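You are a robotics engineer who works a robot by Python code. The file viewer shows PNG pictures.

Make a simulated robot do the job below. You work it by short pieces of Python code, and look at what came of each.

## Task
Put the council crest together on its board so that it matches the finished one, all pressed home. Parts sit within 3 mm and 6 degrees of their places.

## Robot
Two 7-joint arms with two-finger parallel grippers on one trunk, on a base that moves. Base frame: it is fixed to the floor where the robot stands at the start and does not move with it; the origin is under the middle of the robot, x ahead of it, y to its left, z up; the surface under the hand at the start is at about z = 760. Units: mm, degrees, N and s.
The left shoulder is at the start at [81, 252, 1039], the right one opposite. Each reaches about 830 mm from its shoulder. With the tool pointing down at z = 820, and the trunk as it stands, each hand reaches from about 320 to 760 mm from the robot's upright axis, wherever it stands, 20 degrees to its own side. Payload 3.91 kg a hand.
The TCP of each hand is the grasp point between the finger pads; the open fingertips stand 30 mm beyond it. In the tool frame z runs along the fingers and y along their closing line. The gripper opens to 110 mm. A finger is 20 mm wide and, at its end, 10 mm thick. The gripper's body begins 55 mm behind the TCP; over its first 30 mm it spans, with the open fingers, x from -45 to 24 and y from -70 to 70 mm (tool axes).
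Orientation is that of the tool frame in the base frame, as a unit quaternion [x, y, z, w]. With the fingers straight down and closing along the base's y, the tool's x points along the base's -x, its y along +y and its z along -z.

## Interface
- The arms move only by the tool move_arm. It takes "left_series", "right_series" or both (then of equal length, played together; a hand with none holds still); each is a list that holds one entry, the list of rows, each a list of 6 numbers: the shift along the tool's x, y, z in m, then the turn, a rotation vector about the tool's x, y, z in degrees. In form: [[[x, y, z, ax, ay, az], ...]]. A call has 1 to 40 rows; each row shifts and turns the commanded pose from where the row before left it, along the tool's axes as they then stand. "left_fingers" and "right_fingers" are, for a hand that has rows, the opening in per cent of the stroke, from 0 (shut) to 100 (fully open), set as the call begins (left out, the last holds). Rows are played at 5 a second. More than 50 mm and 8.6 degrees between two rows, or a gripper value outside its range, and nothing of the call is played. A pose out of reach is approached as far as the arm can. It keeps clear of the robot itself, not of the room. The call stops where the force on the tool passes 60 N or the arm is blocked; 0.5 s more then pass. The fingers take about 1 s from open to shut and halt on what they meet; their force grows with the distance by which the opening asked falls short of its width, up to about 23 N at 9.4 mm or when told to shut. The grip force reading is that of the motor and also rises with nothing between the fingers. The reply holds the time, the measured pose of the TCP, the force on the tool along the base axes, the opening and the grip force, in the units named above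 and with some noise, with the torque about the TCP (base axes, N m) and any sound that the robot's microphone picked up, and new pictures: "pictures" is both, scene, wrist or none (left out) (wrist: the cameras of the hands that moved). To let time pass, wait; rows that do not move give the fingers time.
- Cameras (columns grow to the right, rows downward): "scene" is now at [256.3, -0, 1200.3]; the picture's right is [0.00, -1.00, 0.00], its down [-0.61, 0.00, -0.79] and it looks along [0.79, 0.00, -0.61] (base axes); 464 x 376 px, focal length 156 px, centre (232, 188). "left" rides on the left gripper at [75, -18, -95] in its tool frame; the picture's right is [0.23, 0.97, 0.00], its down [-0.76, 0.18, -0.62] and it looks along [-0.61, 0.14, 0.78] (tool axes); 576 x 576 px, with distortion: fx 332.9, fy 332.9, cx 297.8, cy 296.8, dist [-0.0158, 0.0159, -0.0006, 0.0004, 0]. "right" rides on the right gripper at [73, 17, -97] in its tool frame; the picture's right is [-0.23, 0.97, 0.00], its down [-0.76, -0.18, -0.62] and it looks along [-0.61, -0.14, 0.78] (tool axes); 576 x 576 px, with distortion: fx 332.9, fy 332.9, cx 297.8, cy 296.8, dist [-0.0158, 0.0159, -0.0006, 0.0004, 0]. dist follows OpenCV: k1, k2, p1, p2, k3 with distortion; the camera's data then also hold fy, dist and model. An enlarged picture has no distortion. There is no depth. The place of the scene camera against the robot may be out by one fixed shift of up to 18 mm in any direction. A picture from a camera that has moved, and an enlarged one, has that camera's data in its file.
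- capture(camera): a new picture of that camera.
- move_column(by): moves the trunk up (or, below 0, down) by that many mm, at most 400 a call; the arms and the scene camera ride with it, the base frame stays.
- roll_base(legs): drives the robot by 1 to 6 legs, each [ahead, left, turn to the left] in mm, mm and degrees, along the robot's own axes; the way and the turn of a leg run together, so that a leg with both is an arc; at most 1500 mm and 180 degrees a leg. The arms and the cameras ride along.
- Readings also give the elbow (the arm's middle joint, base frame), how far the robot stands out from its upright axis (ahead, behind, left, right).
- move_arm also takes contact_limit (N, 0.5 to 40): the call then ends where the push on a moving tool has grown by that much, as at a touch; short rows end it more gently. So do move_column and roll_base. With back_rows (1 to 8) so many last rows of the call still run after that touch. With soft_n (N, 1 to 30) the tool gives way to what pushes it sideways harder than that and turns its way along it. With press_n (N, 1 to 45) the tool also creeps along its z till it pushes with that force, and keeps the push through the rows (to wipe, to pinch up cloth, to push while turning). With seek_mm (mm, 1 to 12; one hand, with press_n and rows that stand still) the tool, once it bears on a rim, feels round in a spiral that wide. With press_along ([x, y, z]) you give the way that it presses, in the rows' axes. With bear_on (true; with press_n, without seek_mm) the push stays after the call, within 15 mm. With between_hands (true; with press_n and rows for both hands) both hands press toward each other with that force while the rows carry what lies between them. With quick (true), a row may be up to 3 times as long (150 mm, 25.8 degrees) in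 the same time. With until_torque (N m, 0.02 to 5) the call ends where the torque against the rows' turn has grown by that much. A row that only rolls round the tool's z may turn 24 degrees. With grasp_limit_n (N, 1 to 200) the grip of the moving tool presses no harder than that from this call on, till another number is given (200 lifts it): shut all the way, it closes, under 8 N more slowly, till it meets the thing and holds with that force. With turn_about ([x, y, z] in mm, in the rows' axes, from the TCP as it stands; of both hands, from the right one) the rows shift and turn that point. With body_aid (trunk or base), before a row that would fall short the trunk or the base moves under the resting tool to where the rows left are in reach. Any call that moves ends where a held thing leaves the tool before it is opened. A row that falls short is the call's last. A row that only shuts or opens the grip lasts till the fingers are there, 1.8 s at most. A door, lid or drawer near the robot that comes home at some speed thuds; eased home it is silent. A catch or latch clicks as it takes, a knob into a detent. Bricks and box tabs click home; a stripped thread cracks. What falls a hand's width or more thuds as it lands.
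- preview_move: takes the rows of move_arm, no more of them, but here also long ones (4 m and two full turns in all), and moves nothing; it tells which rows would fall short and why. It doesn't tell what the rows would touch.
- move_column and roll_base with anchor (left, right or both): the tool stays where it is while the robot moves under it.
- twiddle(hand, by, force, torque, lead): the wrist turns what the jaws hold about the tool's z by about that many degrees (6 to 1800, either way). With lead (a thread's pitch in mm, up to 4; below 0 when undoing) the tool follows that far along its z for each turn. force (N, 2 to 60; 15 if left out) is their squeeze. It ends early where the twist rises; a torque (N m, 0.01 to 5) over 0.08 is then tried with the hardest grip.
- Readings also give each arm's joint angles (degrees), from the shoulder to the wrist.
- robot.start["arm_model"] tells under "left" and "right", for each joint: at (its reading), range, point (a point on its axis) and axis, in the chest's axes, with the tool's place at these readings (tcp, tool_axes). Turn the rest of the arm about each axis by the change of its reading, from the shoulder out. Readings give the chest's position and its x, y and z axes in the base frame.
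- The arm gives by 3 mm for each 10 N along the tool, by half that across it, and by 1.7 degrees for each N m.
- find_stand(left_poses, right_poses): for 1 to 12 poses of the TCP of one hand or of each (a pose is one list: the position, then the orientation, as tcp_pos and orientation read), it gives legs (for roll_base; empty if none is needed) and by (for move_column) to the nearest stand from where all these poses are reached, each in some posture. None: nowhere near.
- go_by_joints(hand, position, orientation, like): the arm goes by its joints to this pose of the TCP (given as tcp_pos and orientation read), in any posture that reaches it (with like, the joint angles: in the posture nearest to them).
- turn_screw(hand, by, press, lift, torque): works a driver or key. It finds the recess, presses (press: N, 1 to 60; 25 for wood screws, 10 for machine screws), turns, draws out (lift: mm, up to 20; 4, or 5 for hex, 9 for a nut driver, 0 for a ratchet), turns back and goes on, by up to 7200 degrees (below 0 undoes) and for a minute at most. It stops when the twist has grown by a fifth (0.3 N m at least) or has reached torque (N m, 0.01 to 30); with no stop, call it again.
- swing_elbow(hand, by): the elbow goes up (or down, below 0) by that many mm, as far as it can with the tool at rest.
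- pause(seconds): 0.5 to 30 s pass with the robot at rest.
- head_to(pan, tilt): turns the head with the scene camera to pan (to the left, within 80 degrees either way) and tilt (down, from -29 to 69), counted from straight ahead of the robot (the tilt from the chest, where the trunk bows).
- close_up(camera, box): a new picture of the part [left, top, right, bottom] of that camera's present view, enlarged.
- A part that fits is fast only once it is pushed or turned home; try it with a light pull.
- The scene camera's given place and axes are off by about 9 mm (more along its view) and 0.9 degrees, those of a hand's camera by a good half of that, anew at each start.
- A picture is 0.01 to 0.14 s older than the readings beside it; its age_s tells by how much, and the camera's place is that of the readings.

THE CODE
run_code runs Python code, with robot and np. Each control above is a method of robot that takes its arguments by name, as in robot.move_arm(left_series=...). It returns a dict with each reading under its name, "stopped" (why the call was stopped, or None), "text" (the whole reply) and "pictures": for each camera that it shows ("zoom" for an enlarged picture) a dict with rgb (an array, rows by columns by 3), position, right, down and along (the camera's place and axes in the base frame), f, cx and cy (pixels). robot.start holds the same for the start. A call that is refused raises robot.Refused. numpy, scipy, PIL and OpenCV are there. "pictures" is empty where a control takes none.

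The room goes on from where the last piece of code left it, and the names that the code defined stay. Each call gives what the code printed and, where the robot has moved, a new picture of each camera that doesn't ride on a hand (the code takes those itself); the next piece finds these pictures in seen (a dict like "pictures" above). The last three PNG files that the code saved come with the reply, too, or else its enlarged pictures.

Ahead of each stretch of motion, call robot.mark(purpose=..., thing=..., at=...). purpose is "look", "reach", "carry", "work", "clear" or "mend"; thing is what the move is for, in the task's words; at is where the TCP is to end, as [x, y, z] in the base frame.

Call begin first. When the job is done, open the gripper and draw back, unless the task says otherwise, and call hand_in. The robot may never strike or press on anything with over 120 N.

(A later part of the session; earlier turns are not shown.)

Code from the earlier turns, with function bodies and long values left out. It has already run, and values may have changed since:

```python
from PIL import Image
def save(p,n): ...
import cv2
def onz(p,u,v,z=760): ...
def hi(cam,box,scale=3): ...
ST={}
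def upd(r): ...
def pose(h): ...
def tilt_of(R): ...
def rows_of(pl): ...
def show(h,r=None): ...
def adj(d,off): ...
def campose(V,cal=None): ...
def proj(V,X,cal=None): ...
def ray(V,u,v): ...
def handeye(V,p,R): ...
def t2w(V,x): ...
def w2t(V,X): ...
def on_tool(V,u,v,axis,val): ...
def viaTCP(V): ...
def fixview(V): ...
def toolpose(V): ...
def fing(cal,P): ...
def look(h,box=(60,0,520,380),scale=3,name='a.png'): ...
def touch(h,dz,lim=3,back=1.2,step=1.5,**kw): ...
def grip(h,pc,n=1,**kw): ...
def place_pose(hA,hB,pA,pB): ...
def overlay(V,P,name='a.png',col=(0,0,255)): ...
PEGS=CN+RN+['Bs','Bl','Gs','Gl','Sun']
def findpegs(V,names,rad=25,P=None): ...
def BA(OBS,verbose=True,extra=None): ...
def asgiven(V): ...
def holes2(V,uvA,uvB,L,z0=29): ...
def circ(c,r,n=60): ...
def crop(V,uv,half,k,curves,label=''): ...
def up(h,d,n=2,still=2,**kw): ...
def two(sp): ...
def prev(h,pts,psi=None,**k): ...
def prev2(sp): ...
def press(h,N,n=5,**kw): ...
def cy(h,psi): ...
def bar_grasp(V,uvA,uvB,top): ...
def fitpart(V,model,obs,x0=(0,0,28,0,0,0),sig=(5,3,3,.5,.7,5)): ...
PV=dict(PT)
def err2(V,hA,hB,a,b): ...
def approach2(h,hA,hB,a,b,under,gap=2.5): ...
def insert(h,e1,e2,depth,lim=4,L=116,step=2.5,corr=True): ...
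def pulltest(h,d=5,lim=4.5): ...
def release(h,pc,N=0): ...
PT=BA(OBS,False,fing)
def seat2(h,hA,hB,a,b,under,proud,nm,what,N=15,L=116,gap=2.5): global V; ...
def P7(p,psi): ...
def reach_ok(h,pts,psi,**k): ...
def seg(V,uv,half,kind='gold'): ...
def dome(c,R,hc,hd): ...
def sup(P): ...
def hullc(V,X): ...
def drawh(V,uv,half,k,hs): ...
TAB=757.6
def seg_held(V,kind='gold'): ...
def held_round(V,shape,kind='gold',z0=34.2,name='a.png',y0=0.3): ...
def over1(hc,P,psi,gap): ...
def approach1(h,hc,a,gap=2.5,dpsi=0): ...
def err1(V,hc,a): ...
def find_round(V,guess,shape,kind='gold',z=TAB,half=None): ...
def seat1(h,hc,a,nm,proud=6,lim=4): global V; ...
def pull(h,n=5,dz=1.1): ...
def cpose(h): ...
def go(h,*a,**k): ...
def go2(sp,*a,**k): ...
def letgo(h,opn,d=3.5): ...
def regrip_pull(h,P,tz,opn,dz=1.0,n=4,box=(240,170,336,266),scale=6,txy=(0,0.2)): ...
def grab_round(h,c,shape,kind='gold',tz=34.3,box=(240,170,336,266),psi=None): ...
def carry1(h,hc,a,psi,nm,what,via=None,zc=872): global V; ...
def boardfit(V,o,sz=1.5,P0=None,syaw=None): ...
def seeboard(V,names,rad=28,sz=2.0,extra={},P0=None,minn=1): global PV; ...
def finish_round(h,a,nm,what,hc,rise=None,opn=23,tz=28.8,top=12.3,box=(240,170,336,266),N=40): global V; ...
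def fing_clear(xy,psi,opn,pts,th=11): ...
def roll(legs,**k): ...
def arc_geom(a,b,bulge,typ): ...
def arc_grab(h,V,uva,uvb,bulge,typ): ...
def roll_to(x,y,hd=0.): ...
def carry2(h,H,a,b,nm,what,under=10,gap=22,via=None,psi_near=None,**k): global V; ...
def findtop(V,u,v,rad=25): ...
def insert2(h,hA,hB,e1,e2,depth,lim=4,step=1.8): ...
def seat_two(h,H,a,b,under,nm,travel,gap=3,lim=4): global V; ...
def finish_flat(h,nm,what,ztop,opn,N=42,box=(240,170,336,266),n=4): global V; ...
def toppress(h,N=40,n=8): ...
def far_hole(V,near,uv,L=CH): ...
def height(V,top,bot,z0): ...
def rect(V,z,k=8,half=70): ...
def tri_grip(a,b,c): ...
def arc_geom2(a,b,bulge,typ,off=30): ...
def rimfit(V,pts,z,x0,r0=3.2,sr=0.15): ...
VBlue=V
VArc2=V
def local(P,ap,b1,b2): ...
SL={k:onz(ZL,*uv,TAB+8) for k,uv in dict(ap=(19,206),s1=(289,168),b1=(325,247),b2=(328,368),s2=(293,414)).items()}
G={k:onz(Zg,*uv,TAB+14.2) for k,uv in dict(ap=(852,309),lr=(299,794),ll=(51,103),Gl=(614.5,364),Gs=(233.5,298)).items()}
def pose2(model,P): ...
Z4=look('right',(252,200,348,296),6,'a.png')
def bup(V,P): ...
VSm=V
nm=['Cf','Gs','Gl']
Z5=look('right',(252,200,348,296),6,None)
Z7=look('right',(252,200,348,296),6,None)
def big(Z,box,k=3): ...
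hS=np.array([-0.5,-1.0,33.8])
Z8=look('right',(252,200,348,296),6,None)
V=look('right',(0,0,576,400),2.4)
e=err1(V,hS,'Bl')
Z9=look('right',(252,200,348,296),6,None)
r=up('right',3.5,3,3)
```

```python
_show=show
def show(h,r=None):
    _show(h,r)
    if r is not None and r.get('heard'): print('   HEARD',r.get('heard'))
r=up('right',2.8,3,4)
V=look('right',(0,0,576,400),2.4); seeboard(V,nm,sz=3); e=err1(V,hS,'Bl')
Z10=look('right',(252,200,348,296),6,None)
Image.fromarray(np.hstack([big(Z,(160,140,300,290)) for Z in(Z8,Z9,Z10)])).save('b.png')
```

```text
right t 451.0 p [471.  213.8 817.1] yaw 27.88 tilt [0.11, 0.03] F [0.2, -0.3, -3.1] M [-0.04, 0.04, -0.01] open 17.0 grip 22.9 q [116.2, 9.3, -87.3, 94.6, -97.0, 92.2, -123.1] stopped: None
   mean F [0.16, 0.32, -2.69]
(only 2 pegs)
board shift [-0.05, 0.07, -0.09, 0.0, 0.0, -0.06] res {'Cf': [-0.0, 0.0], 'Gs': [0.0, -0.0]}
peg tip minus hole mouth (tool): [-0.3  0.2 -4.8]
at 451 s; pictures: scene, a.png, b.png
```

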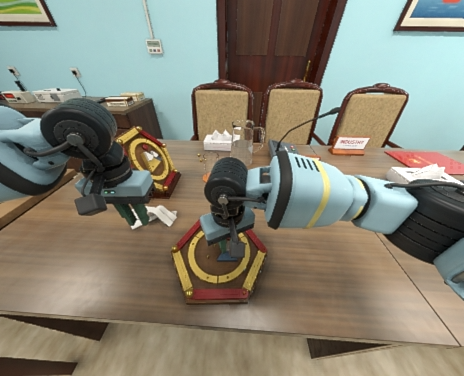

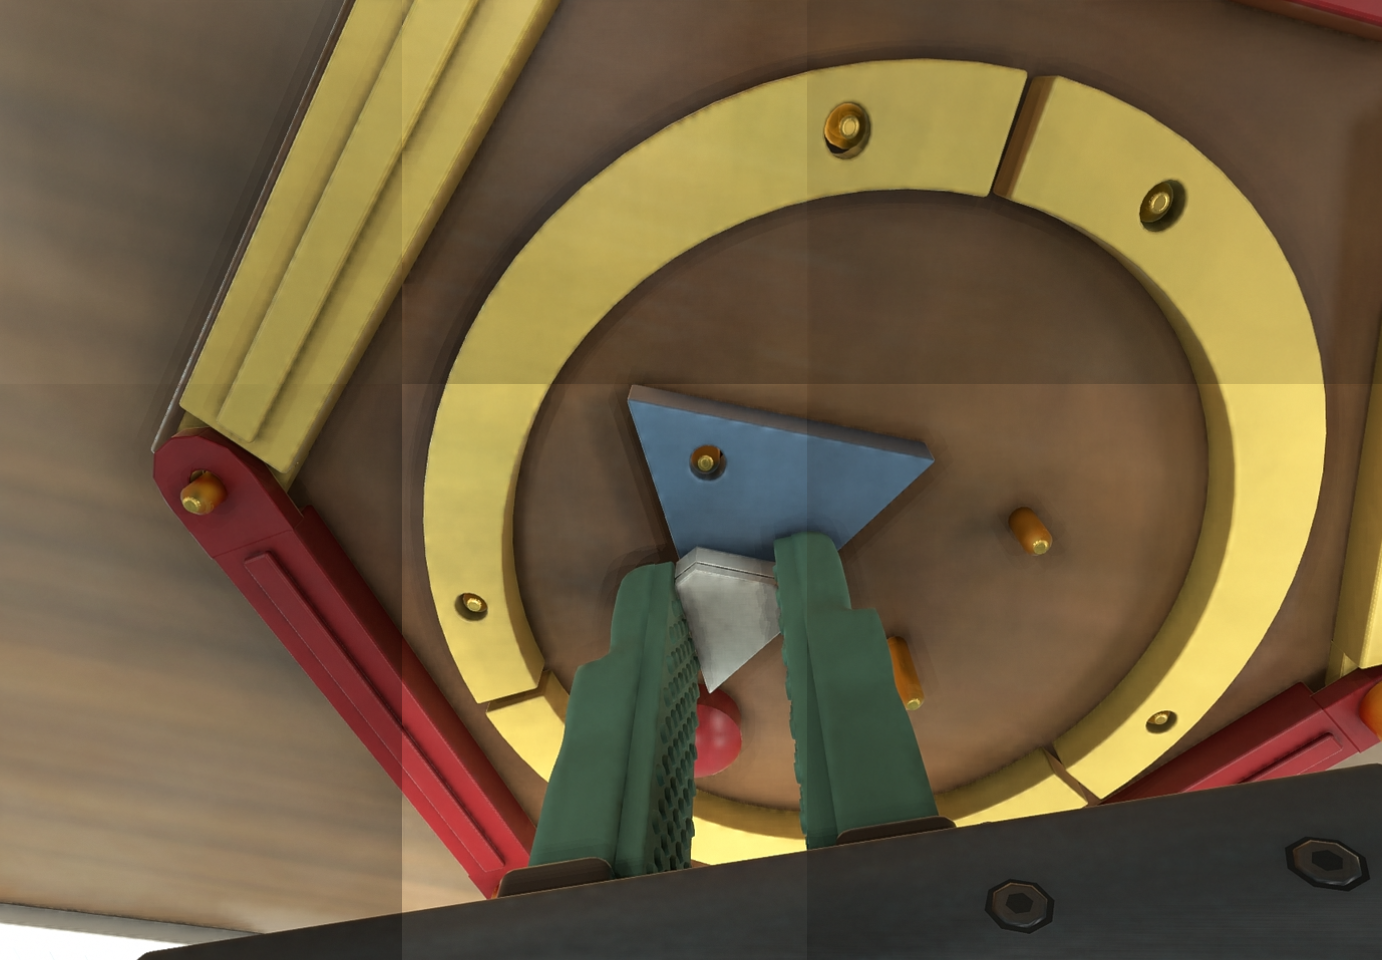

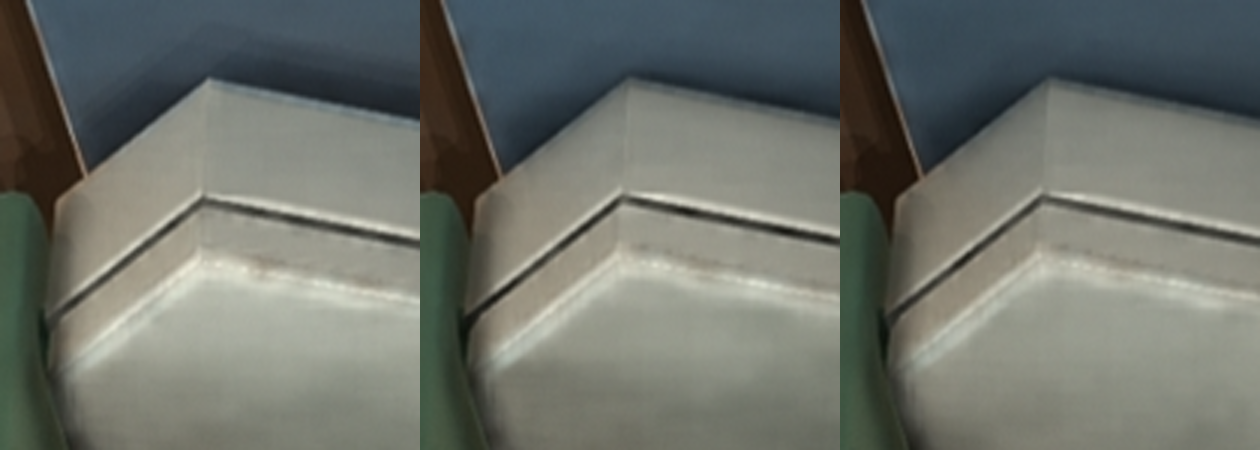

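```python
PT.update({k:PV[k] for k in PEGS})
robot.mark(purpose='clear',thing='small snow cap',at=(pose('right')[0]+[0,0,22]).tolist())
letgo('right',23,1.2)
g,psi=arc_geom2(PV['Ra'],PV['Rf'],(-0.5,-0.87),1,30); print(g,psi)
robot.mark(purpose='reach',thing='lower right ring arc',at=[g[0],g[1],810])
p=pose('right')[0]
pts=[(p[0],p[1],p[2]+16),((p[0]+g[0])/2,(p[1]+g[1])/2,842),(g[0],g[1],830)]
if reach_ok('right',pts,cy('right',psi)): go('right',pts,cy('right',psi),still=1,step=14,rot_span=(0.25,0.9))
V=look('right',(0,0,576,400),2.4); seeboard(V,['Cf','Gs','Gl','Ca'],rad=24); overlay(V,PV)
```

```text
right t 452.1 p [471.  213.9 817.1] yaw 27.91 tilt [0.11, 0.03] F [0.2, -0.3, 0.0] M [-0.01, 0.0, 0.0] open 25.1 grip 0.1 q [116.2, 9.3, -87.3, 94.5, -97.0, 92.2, -123.1] stopped: None
[472.1 164.1] 3.4120894766452636
right t 454.0 p [473.2 161.2 830.3] yaw 3.55 tilt [-0.13, 0.34] F [0.3, 0.0, 0.4] M [-0.01, 0.01, -0.01] open 25.1 grip 0.2 q [116.2, 17.8, -85.2, 101.5, -96.0, 93.9, -100.5] stopped: None
board shift [1.31, -2.7, 1.29, 0.0, 0.01, 0.01] res {'Cf': [-0.1, -0.1], 'Gs': [-0.5, 0.1], 'Gl': [0.6, -0.1]}
Cd (np.float64(1346.6), np.float64(825.0)); Ce (np.float64(871.4), np.float64(895.5)); Cf (np.float64(525.3), np.float64(620.8)); Ra (np.float64(979.0), np.float64(45.2)); Rd (np.float64(1331.0), np.float64(662.5)); Re (np.float64(883.2), np.float64(740.9)); Rf (np.float64(756.6), np.float64(620.8)); Bs (np.float64(927.3), np.float64(411.4)); Bl (np.float64(991.7), np.float64(531.3)); Gs (np.float64(1304.1), np.float64(344.2)); Gl (np.float64(1212.8), np.float64(555.7)); Sun (np.float64(985.6), np.float64(671.3));
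at 454 s; pictures: scene, a.png
```

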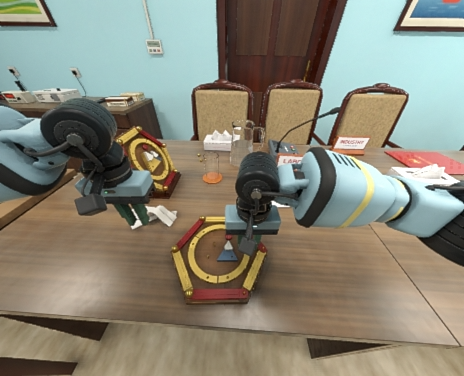

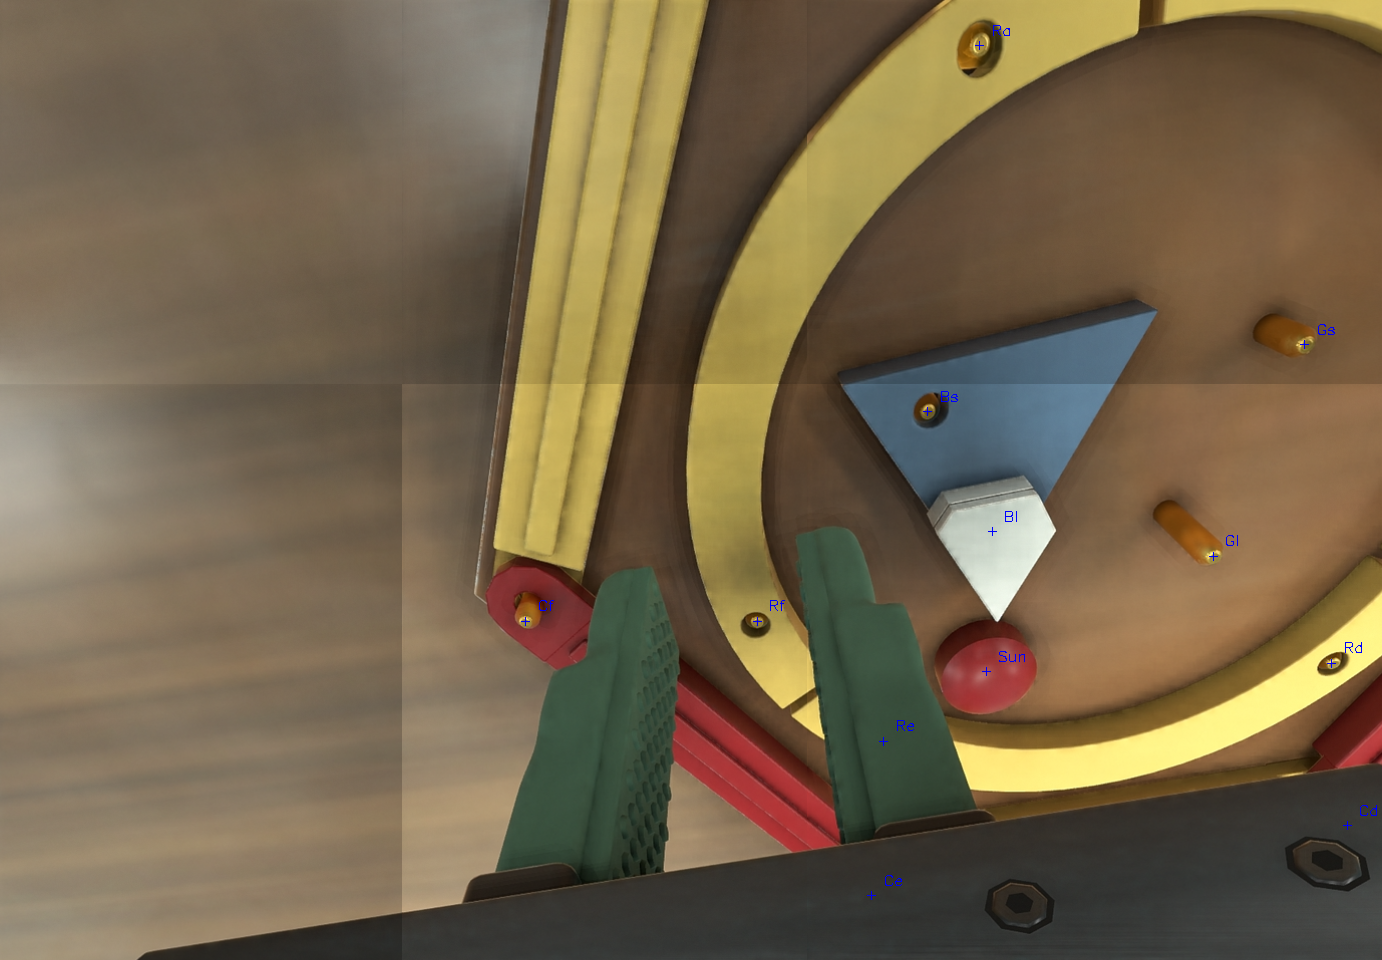

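```python
VChk=V; PChk=dict(PV)
g,psi=arc_geom2(PV['Ra'],PV['Rf'],(-0.5,-0.87),1,30); z=PV['Rf'][2]-8.6+35.2
go('right',[(g[0],g[1],z)],step=8,still=1,fingers=20)
grip('right',0)
V=look('right',(0,0,576,400),2.4); seeboard(V,['Cf','Gs','Gl'],sz=3); a0=w2t(V,PV['Rf']); print(a0)
Za=look('right',(270,230,366,326),6,None)
robot.mark(purpose='work',thing='light pull on the lower right ring arc',at=(pose('right')[0]+[0,0,1]).tolist())
up('right',1.4,2,4)
V=look('right',(0,0,576,400),2.4); seeboard(V,['Cf','Gs','Gl'],sz=3); print(w2t(V,PV['Rf']))
Zb=look('right',(270,230,366,326),6,None); Image.fromarray(np.hstack([Za['rgb'],Zb['rgb']])).save('b.png')
```

```text
right t 455.3 p [473.1 162.2 810.8] yaw 3.55 tilt [-0.01, 0.46] F [-0.4, 0.5, 0.2] M [0.04, 0.0, 0.0] open 21.9 grip 0.0 q [114.5, 17.7, -86.4, 101.1, -97.9, 92.5, -100.8] stopped: None
right t 456.0 p [473.1 162.6 810.7] yaw 3.44 tilt [-0.12, 0.11] F [-0.2, 1.0, -0.4] M [0.0, 0.0, -0.05] open 14.4 grip 22.9 q [114.5, 17.8, -86.5, 101.3, -98.2, 92.3, -100.5] stopped: None
(only 2 pegs)
board shift [-0.06, 0.46, -0.82, -0.01, 0.0, 0.12] res {'Cf': [-0.0, -0.1], 'Gl': [0.0, 0.1]}
[-15.4   0.9  27.1]
right t 457.3 p [473.2 162.2 813.3] yaw 3.44 tilt [-0.12, 0.11] F [0.9, 1.5, -1.0] M [0.02, -0.04, -0.05] open 14.4 grip 22.7 q [114.7, 17.7, -86.4, 101.3, -98.0, 92.5, -100.5] stopped: None
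   mean F [0.4, 0.64, 0.18]
board shift [-0.14, -0.56, 1.16, 0.01, 0.02, -0.18] res {'Cf': [-0.1, -0.1], 'Gs': [-0.4, 0.1], 'Gl': [0.6, -0.0]}
[-15.    0.7  28.5]
at 457 s; pictures: scene, a.png, b.png
```

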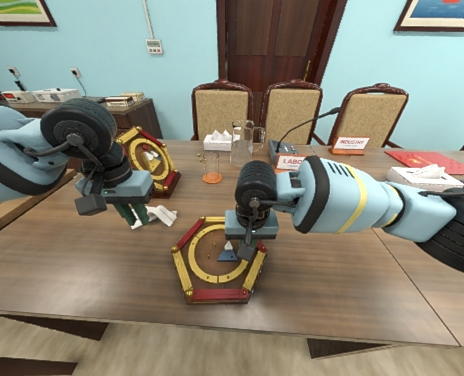

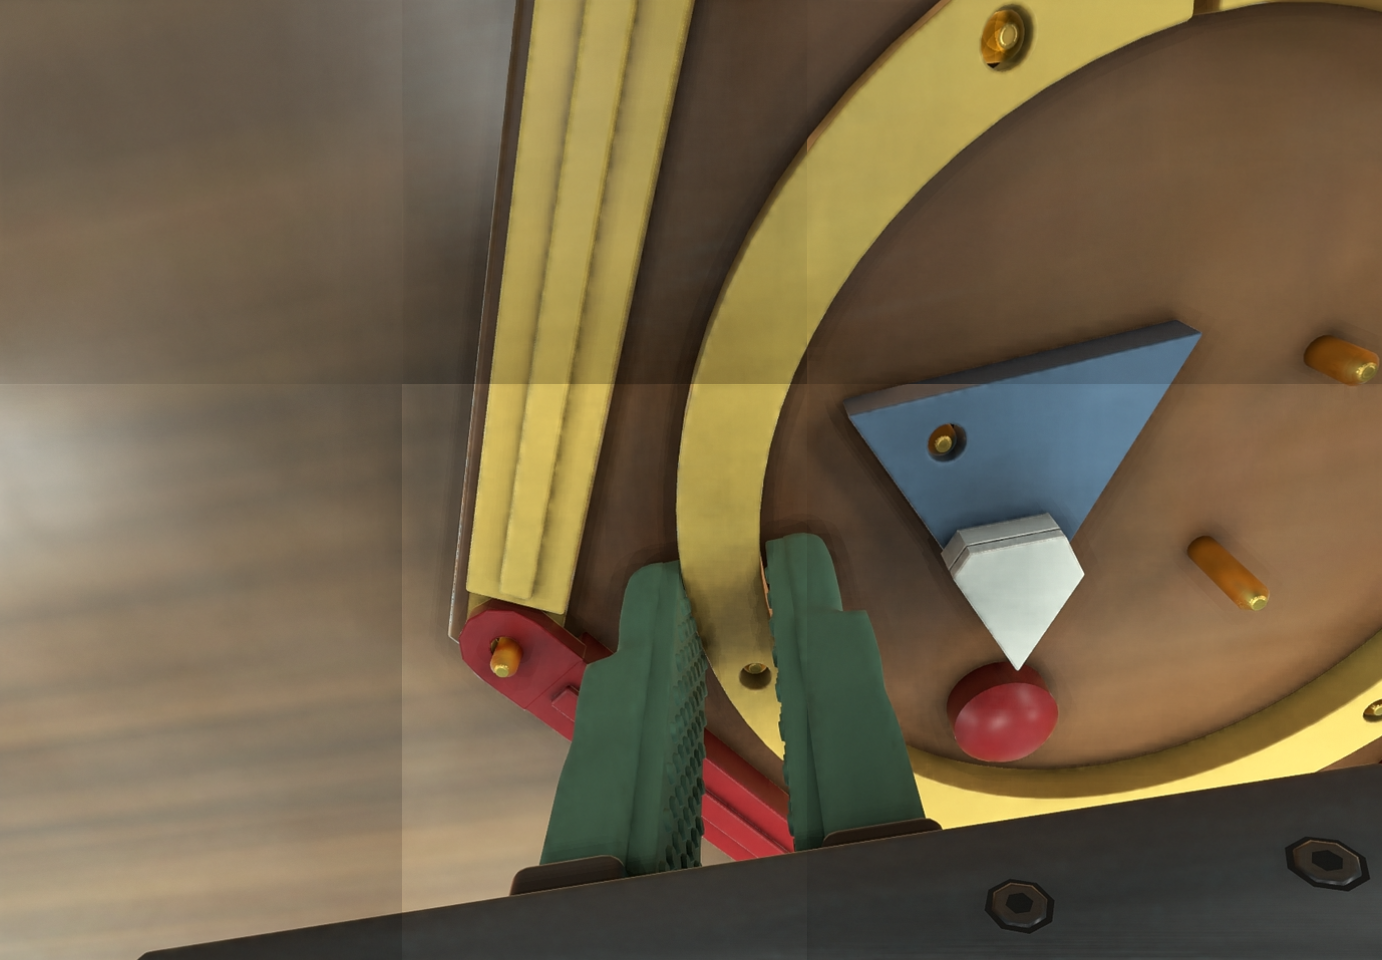

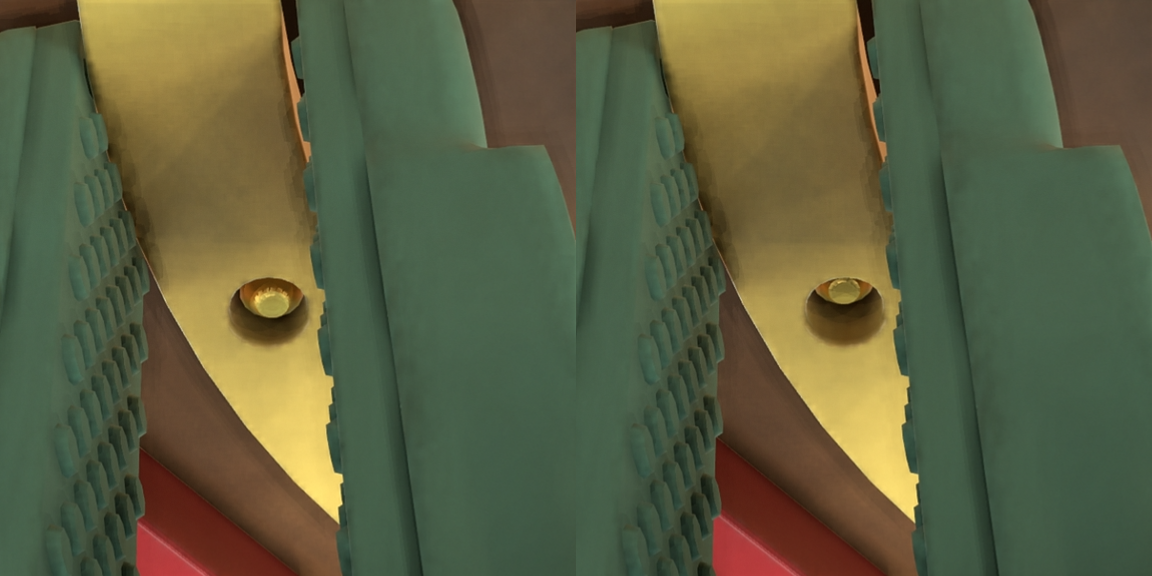

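```python
robot.mark(purpose='work',thing='press the lower right ring arc home',at=(pose('right')[0]-[0,0,1.4]).tolist())
rows=[[0,0,-0.005,0,0,0]]*2+[[0,0,0.003,0,0,0]]*3+[[0,0,0.0015,0,0,0]]*4
r=upd(robot.move_arm(right_series=[rows],contact_limit=4)); show('right',r)
V=look('right',(0,0,576,400),2.4); seeboard(V,['Cf','Gs','Gl'],sz=3); print(w2t(V,PV['Rf']))
r=press('right',26,7)
V=look('right',(0,0,576,400),2.4); seeboard(V,['Cf','Gs','Gl'],sz=3); print(w2t(V,PV['Rf']))
Zc=look('right',(270,230,366,326),6,None); Image.fromarray(np.hstack([Za['rgb'],Zc['rgb']])).save('b.png')
```

```text
right t 458.9 p [471.8 163.2 818. ] yaw 3.44 tilt [-0.0, 0.11] F [-1.2, 0.0, -0.7] M [-0.03, 0.01, -0.06] open 14.4 grip 23.3 q [115.1, 17.6, -85.9, 101.2, -97.4, 93.0, -100.5] stopped: stopped in row 5 (right hand): the force on the tool changed by as much as was asked; the commanded pose now lies on the row's line, as far along as the tool got
board shift [-1.56, 0.65, -1.15, 0.0, 0.02, 0.08] res {'Cf': [-0.1, -0.2], 'Gs': [-0.5, -0.0], 'Gl': [0.8, 0.2]}
[-14.9   0.4  34.4]
right t 460.4 p [473.7 162.5 807.6] yaw 3.32 tilt [0.01, -0.23] F [-2.3, -4.1, 25.3] M [-0.18, 0.14, -0.08] open 14.1 grip 23.2 q [114.1, 17.5, -86.6, 100.8, -98.7, 92.1, -100.7] stopped: None
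(only 2 pegs)
board shift [2.31, -0.77, -0.25, 0.01, -0.0, -0.07] res {'Cf': [-0.0, 0.1], 'Gl': [0.0, -0.1]}
[-15.1   0.3  24.3]
at 460 s; pictures: scene, a.png, b.png
```

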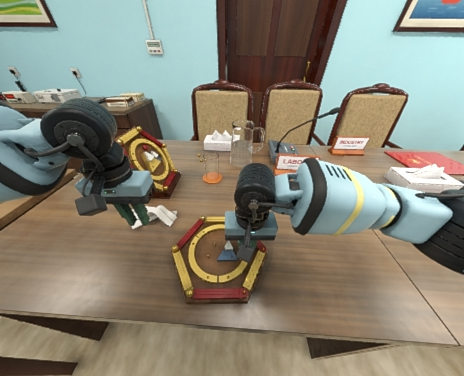

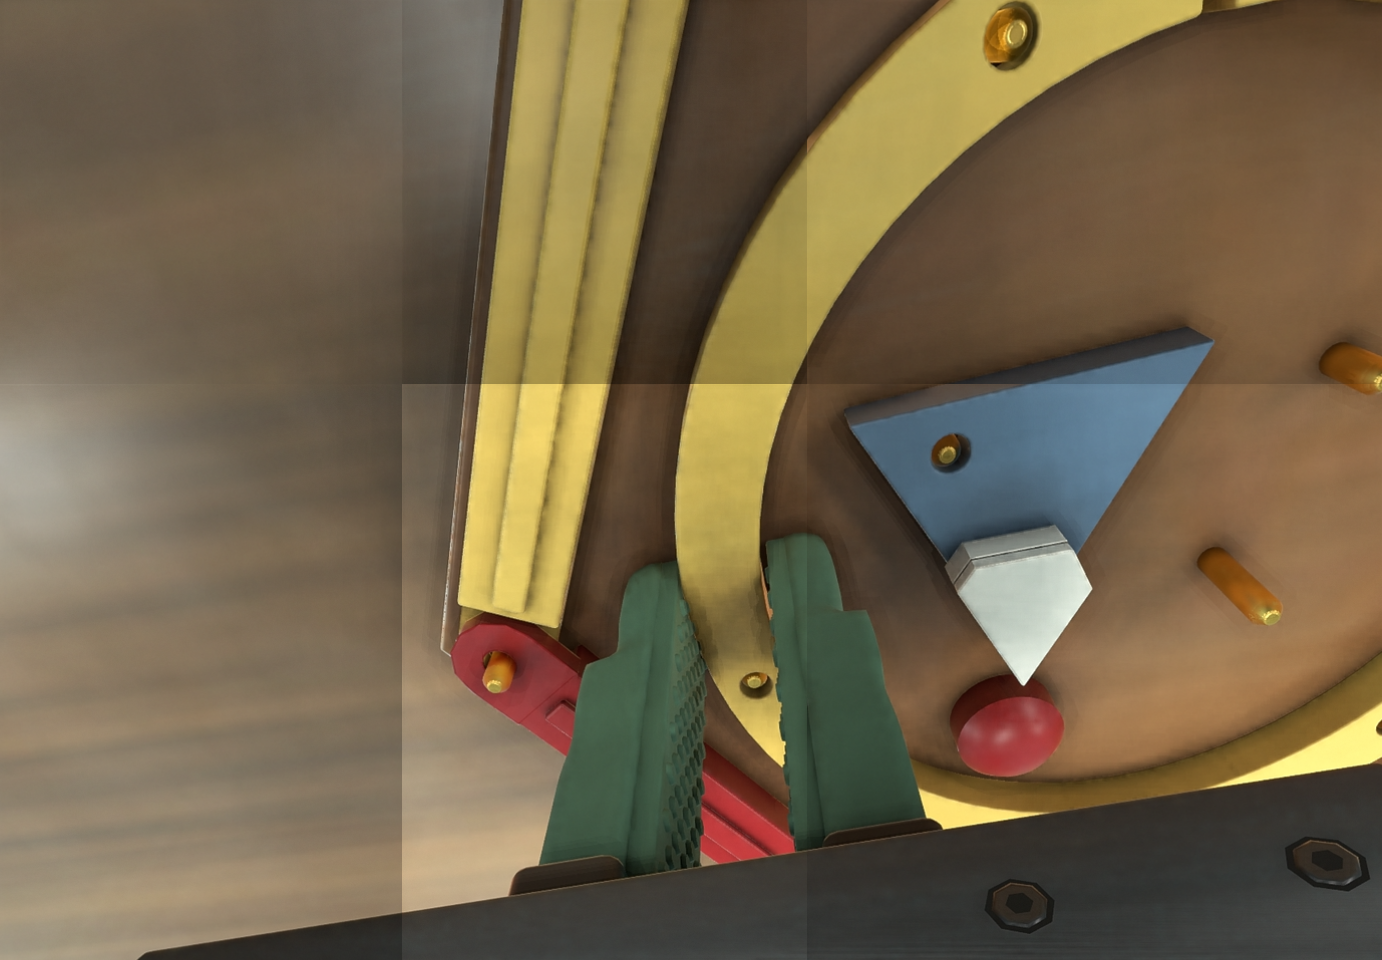

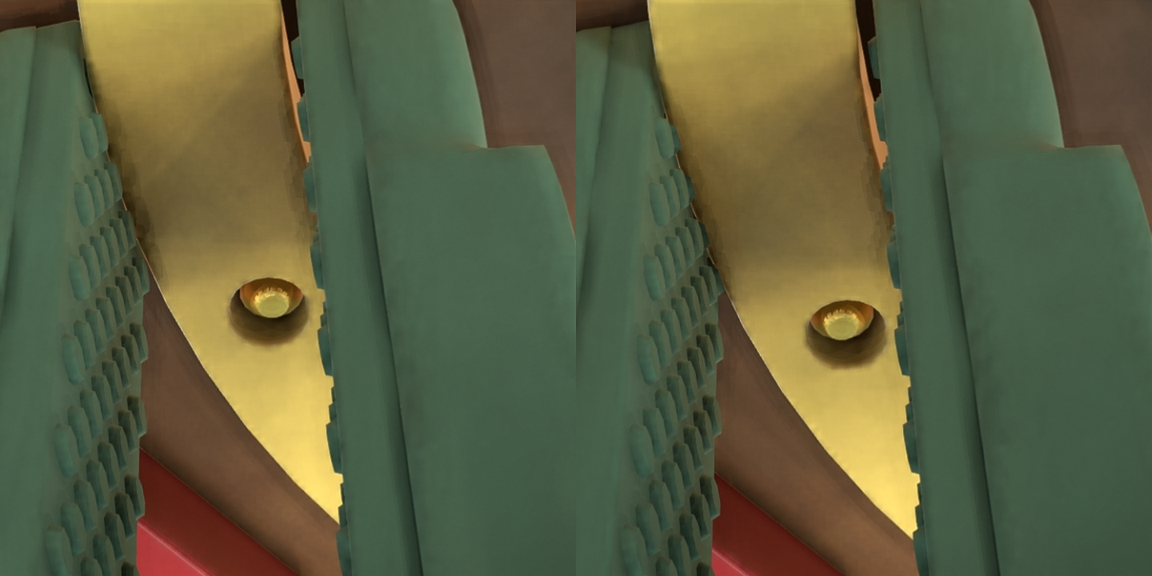

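```python
robot.mark(purpose='clear',thing='lower right ring arc',at=[460,-70,900])
release('right',20,24)
p=pose('right')[0]
pts=[(p[0],p[1],850),(p[0]-3,p[1]-55,886),(460,-70,900)]
if reach_ok('right',pts,-30,rot_span=(0.2,1)): go('right',pts,-30,rot_span=(0.2,1))
VB9=hi('scene',(162,205,276,312),6); save(VB9,'a.png')
robot.mark(purpose='reach',thing='gold mountain and large snow cap',at=[529,-923,792])
roll_to(0,-640,0)
tri_grip(G['ll'],G['lr'],G['ap'])
```

```text
right t 461.3 p [473.4 163.6 807.8] yaw 3.32 tilt [0.01, -0.23] F [2.0, 0.0, 3.9] M [-0.02, -0.02, 0.04] open 22.4 grip 0.7 q [114.2, 17.6, -86.6, 101.1, -98.8, 92.2, -100.5] stopped: None
right t 463.8 p [458.8 -69.4 899.2] yaw -30.13 tilt [0.06, 0.22] F [-0.1, 0.0, 0.4] M [0.03, 0.0, 0.0] open 22.2 grip 0.0 q [119.4, 55.8, -76.1, 118.5, -86.8, 100.4, -87.4] stopped: None
left t 471.2 p [ 476.2 -402.9  905. ] yaw 4.93 tilt [-0.1, -0.23] F [0.5, 0.0, 0.4] M [0.01, 0.01, 0.0] open 18.8 grip 0.1 q [118.7, 50.7, -74.3, 115.0, -87.9, 102.1, -111.1] stopped: None
right t 471.2 p [ 460.9 -892.9  899.1] yaw -29.66 tilt [0.14, 0.08] F [0.1, -0.5, -0.1] M [0.04, 0.0, 0.01] open 22.2 grip 0.0 q [119.4, 55.7, -76.1, 118.5, -86.9, 100.4, -87.3] stopped: None
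[2.2, -639.2, 0.1] [67.1, -636.7, 1050.7]
at 471 s; pictures: scene, a.png
```

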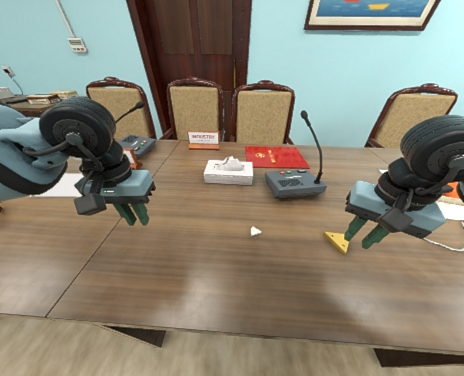

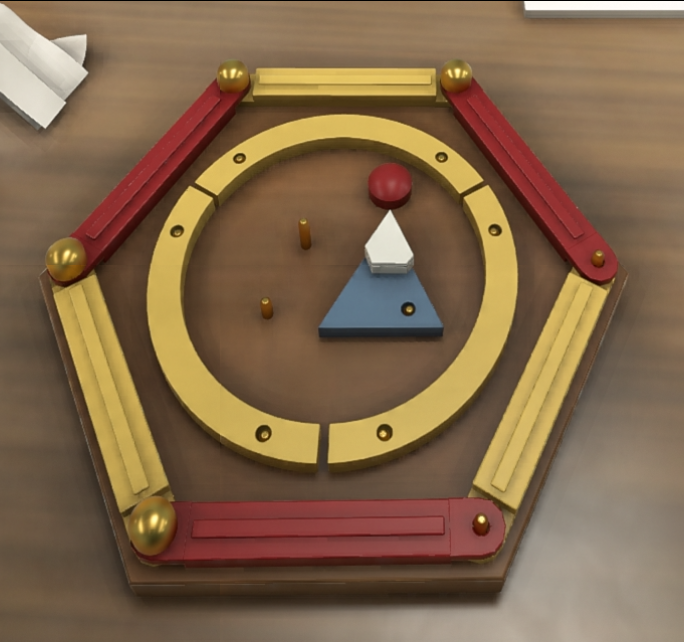

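```python
GM={'ap':(0,0),'lr':(-63.2,-38.4),'ll':(-63.2,33.6),'Gl':(-21.6,0),'Gs':(-53.5,14.1)}
LM={'ap':(0,0),'s1':(-29.3,-17.3),'b1':(-32.9,-8.1),'b2':(-32.9,8.1),'s2':(-28.7,15.7),'hole':(-21.6,0)}
tf,th=pose2(GM,G); gg=tf((-31.6,3)); psig=th-90
tf,th=pose2(LM,SL); gl=tf((-16.45,0)); psil=th+90; print(gg,psig,gl,psil)
sp={'left':dict(pts=[(525,-600,885),(gl[0],gl[1],836)],psi=psil,fingers=42),'right':dict(pts=[(505,-912,884),(gg[0],gg[1],840)],psi=psig,fingers=72)}
prev2(sp); go2(sp,still=2)
ZL2=look('left',(240,130,360,240),6,'a.png'); VRg2=look('right',(210,140,400,300),4,'b.png')
print({k:proj(ZL2,p) for k,p in SL.items()}); print({k:proj(VRg2,p) for k,p in G.items()})
```

```text
up 53.9 res [[-0.0, -0.0], [-0.0, 0.0], [0.0, -0.0], [0.0, 0.0], [-0.0, -0.0]]
up -94.9 res [[-0.1, 0.0], [-0.3, -0.1], [0.4, -0.1], [0.4, 0.0], [-0.3, 0.2]]
[ 527.  -921.1] -36.05528641238432 [ 543.5 -693.1] -4.867690253431277
every row is in reach
left t 473.9 p [ 542.5 -691.6  835.1] yaw -4.81 tilt [0.01, 0.34] F [-0.1, -0.9, 0.0] M [-0.02, -0.03, 0.02] open 45.6 grip 0.1 q [116.5, 0.4, -82.5, 71.9, -98.7, 94.9, -114.1] stopped: None
right t 473.9 p [ 525.1 -919.   838.8] yaw -36.22 tilt [0.07, 0.22] F [-0.3, 0.1, 0.1] M [0.01, 0.0, 0.01] open 78.6 grip 0.0 q [113.5, 52.8, -78.6, 103.5, -95.0, 94.7, -93.9] stopped: None
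{'ap': array([176. , 396.5]), 's1': array([563.5, 279.6]), 'b1': array([574.5, 386.3]), 'b2': array([519.7, 557.2]), 's2': array([450.6, 628. ])}
{'ap': array([619.3, 285.2]), 'lr': array([241.5, 600.9]), 'll': array([ 76.2, 147.3]), 'Gl': array([457.8, 320.5]), 'Gs': array([199.4, 275.9])}
at 474 s; pictures: scene, a.png, b.png
```

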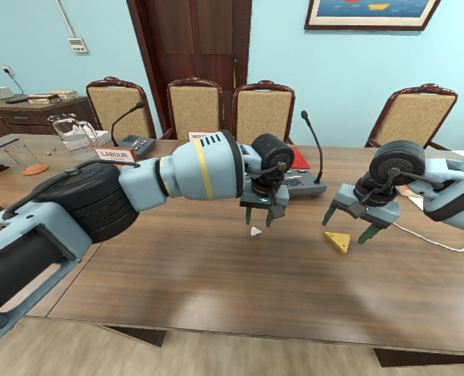

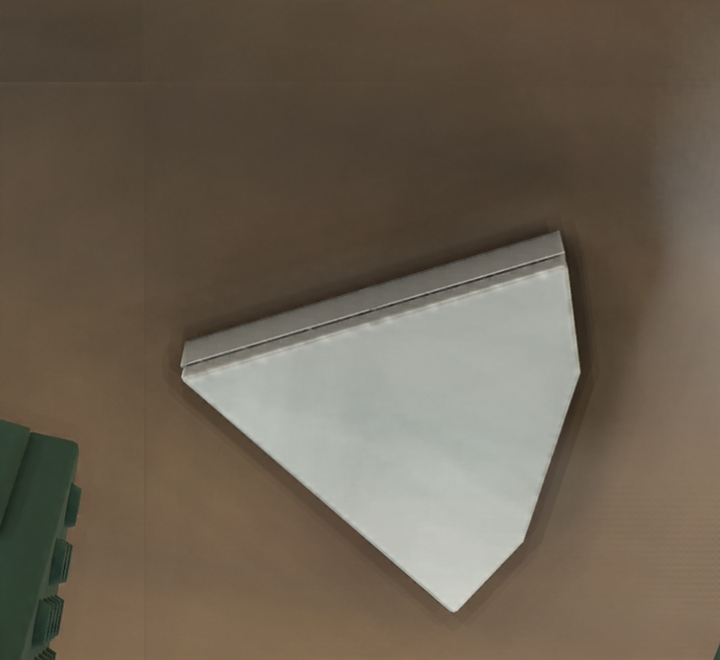

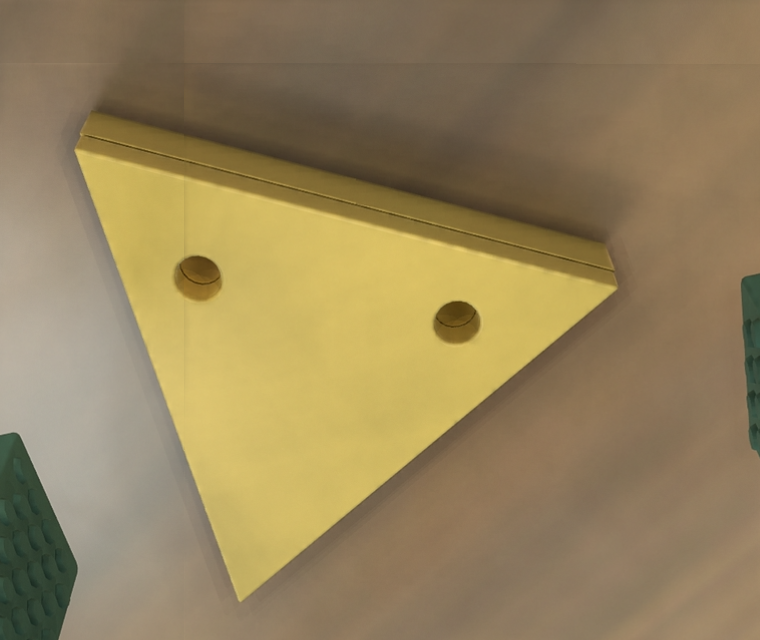

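```python
SL2={k:onz(ZL2,*q,TAB+8.7) for k,q in dict(ap=(180,378),s1=(567,264),b1=(581,373),b2=(524,542),s2=(454,613)).items()}; local(SL2,'ap','b1','b2')
G2={k:onz(VRg2,*q,TAB+14.1) for k,q in dict(ap=(618,287),lr=(240,603),ll=(75,149),Gl=(456.5,322),Gs=(197.5,278)).items()}; local(G2,'ap','ll','lr')
tf,th=pose2(GM,G2); gg=tf((-31.6,3)); psig=th-90
tf,th=pose2(LM,SL2); gl=tf((-16.45,0)); psil=th+90; print(gg,psig,gl,psil)
sp={'left':dict(pts=[(gl[0],gl[1],812),(gl[0],gl[1],792.6)],psi=cy('left',psil),k=dict(step=20,rot_span=(0,0.7))),'right':dict(pts=[(gg[0],gg[1],815),(gg[0],gg[1],793)],psi=cy('right',psig),k=dict(step=20,rot_span=(0,0.7)))}
go2(sp,still=1)
r=upd(robot.move_arm(left_series=[[[0.]*6]],right_series=[[[0.]*6]],left_fingers=0.,right_fingers=0.)); show('left',r); show('right',r)
ZL3=look('left',(250,180,370,300),6,'a.png'); VRg3=look('right',(200,170,400,350),4,'b.png')
```

```text
up -96.3 axis -94.5 {'ap': [0.0, 0.0], 's1': [-28.8, -17.4], 'b1': [-32.8, -9.0], 'b2': [-32.8, 6.9], 's2': [-28.7, 15.2]}
up 53.9 axis 56.2 {'ap': [0.0, 0.0], 'lr': [-63.3, -38.7], 'll': [-63.3, 33.6], 'Gl': [-21.6, 0.0], 'Gs': [-53.6, 14.0]}
up 53.9 res [[-0.0, -0.1], [-0.1, 0.2], [0.1, -0.1], [0.0, -0.1], [0.0, 0.0]]
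up -95.2 res [[-0.0, -0.1], [-0.5, 0.1], [0.2, -0.2], [0.5, 0.1], [-0.1, 0.2]]
[ 527.  -921.5] -36.05892458609971 [ 541.7 -693. ] -5.215196041042134
left t 475.3 p [ 542.3 -692.2  793. ] yaw -5.27 tilt [0.02, 0.34] F [0.1, -0.5, 0.7] M [0.01, -0.01, 0.0] open 45.6 grip 0.1 q [113.1, 0.1, -85.1, 70.9, -101.2, 91.2, -115.0] stopped: None
right t 475.3 p [ 526.9 -922.1  792.4] yaw -36.22 tilt [0.07, 0.22] F [0.6, 1.1, 0.0] M [0.0, 0.01, 0.01] open 78.6 grip 0.0 q [108.9, 52.6, -80.3, 102.2, -99.0, 89.9, -95.0] stopped: None
left t 476.3 p [ 542.3 -692.2  793. ] yaw -5.27 tilt [0.02, 0.34] F [0.0, -0.2, 0.3] M [-0.02, 0.01, -0.04] open 32.6 grip 22.9 q [113.1, 0.1, -85.1, 70.9, -101.2, 91.2, -115.0] stopped: None
right t 476.3 p [ 527.9 -922.1  793.4] yaw -36.22 tilt [0.07, 0.22] F [-0.2, 0.3, 0.1] M [-0.02, -0.04, 0.0] open 63.2 grip 22.7 q [108.9, 52.6, -80.3, 102.2, -98.9, 90.0, -95.0] stopped: None
at 476 s; pictures: scene, a.png, b.png
```

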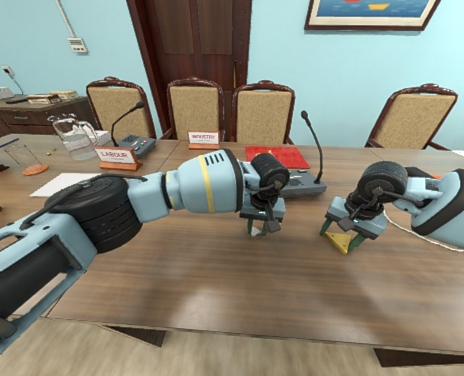

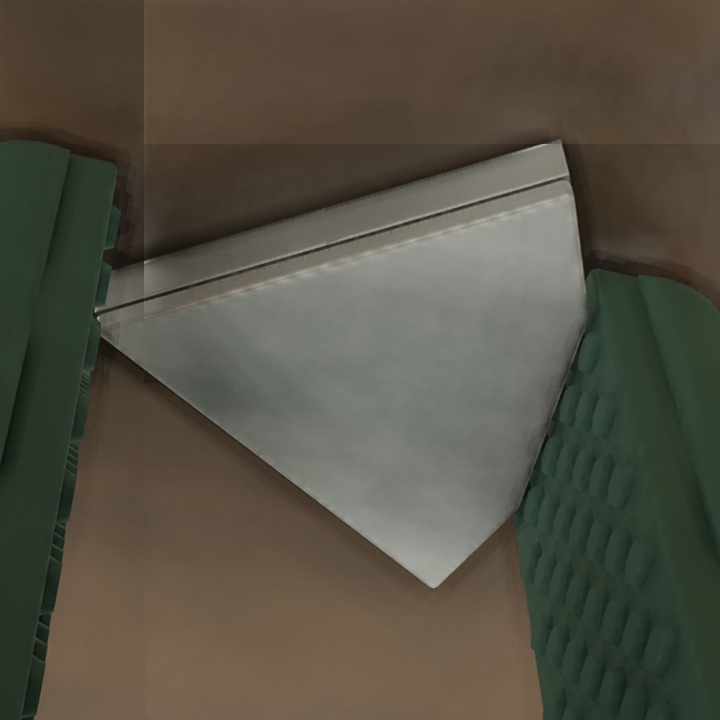

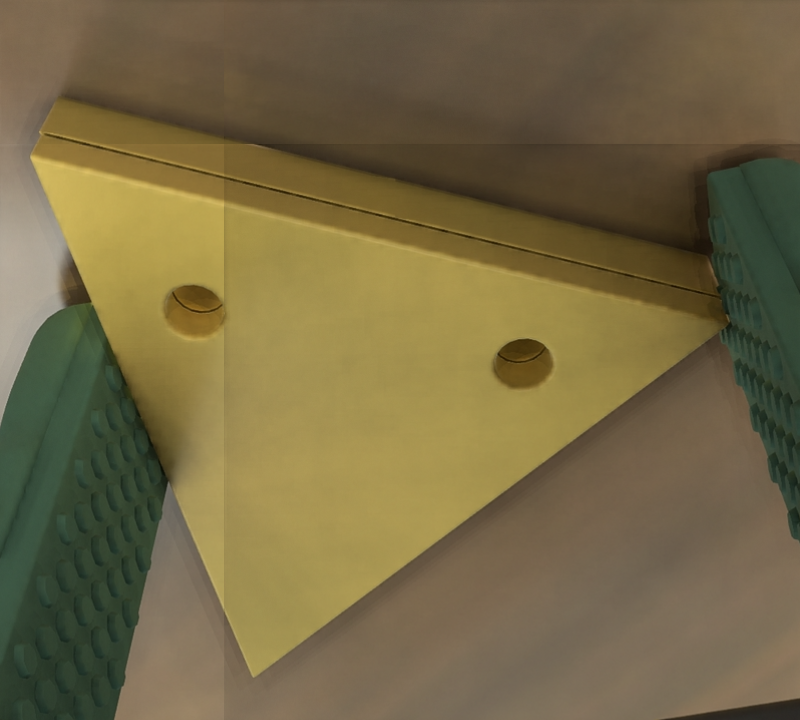

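```python
pl,pr=pose('left')[0],pose('right')[0]; by=ST['robot x, y, heading'][1]
robot.mark(purpose='carry',thing='gold mountain and large snow cap',at=[471,252,810])
sp={'left':dict(pts=[(pl[0]-3,pl[1]+8,842),(500,-540,888),(459,by+285,900)],psi=70,k=dict(rot_span=(0.1,1))),'right':dict(pts=[(pr[0]-3,pr[1]+5,842),(460,by-110,888)],psi=-75,k=dict(rot_span=(0.2,1)))}
prev2(sp); go2(sp)
roll_to(0,232,0)
ZL4=look('left',(250,180,370,300),6,'b.png'); VRg4=look('right',(200,170,400,350),4,'c.png')
V=look('right',(0,0,576,400),2.4)
```

```text
every row is in reach
left t 479.6 p [ 459.9 -354.1  900.4] yaw 70.05 tilt [-0.07, 0.09] F [1.8, -0.2, 0.2] M [0.02, -0.01, 0.0] open 32.6 grip 22.6 q [119.0, 59.9, -75.8, 118.4, -87.0, 100.3, -51.5] stopped: None
right t 479.6 p [ 458.8 -750.3  887.5] yaw -75.46 tilt [-0.16, -0.02] F [1.0, -0.3, -0.2] M [0.0, -0.01, 0.0] open 63.2 grip 23.0 q [119.3, 32.7, -78.5, 113.3, -89.7, 99.8, -24.5] stopped: None
left t 487.7 p [459.  530.8 899.3] yaw 69.89 tilt [-0.09, -0.07] F [0.4, 0.1, 0.3] M [0.0, 0.02, -0.02] open 32.6 grip 22.7 q [119.0, 59.8, -75.8, 118.3, -87.0, 100.3, -51.5] stopped: None
right t 487.7 p [460.8 133.1 888.4] yaw -75.30 tilt [-0.16, -0.02] F [-0.3, -0.9, -0.4] M [0.0, 0.0, -0.03] open 63.2 grip 23.0 q [119.3, 32.7, -78.5, 113.3, -89.7, 99.8, -24.6] stopped: None
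[2.5, 248.2, -0.0] [66.2, 247.2, 1052.4]
at 488 s; pictures: scene, b.png, c.png, a.png
```

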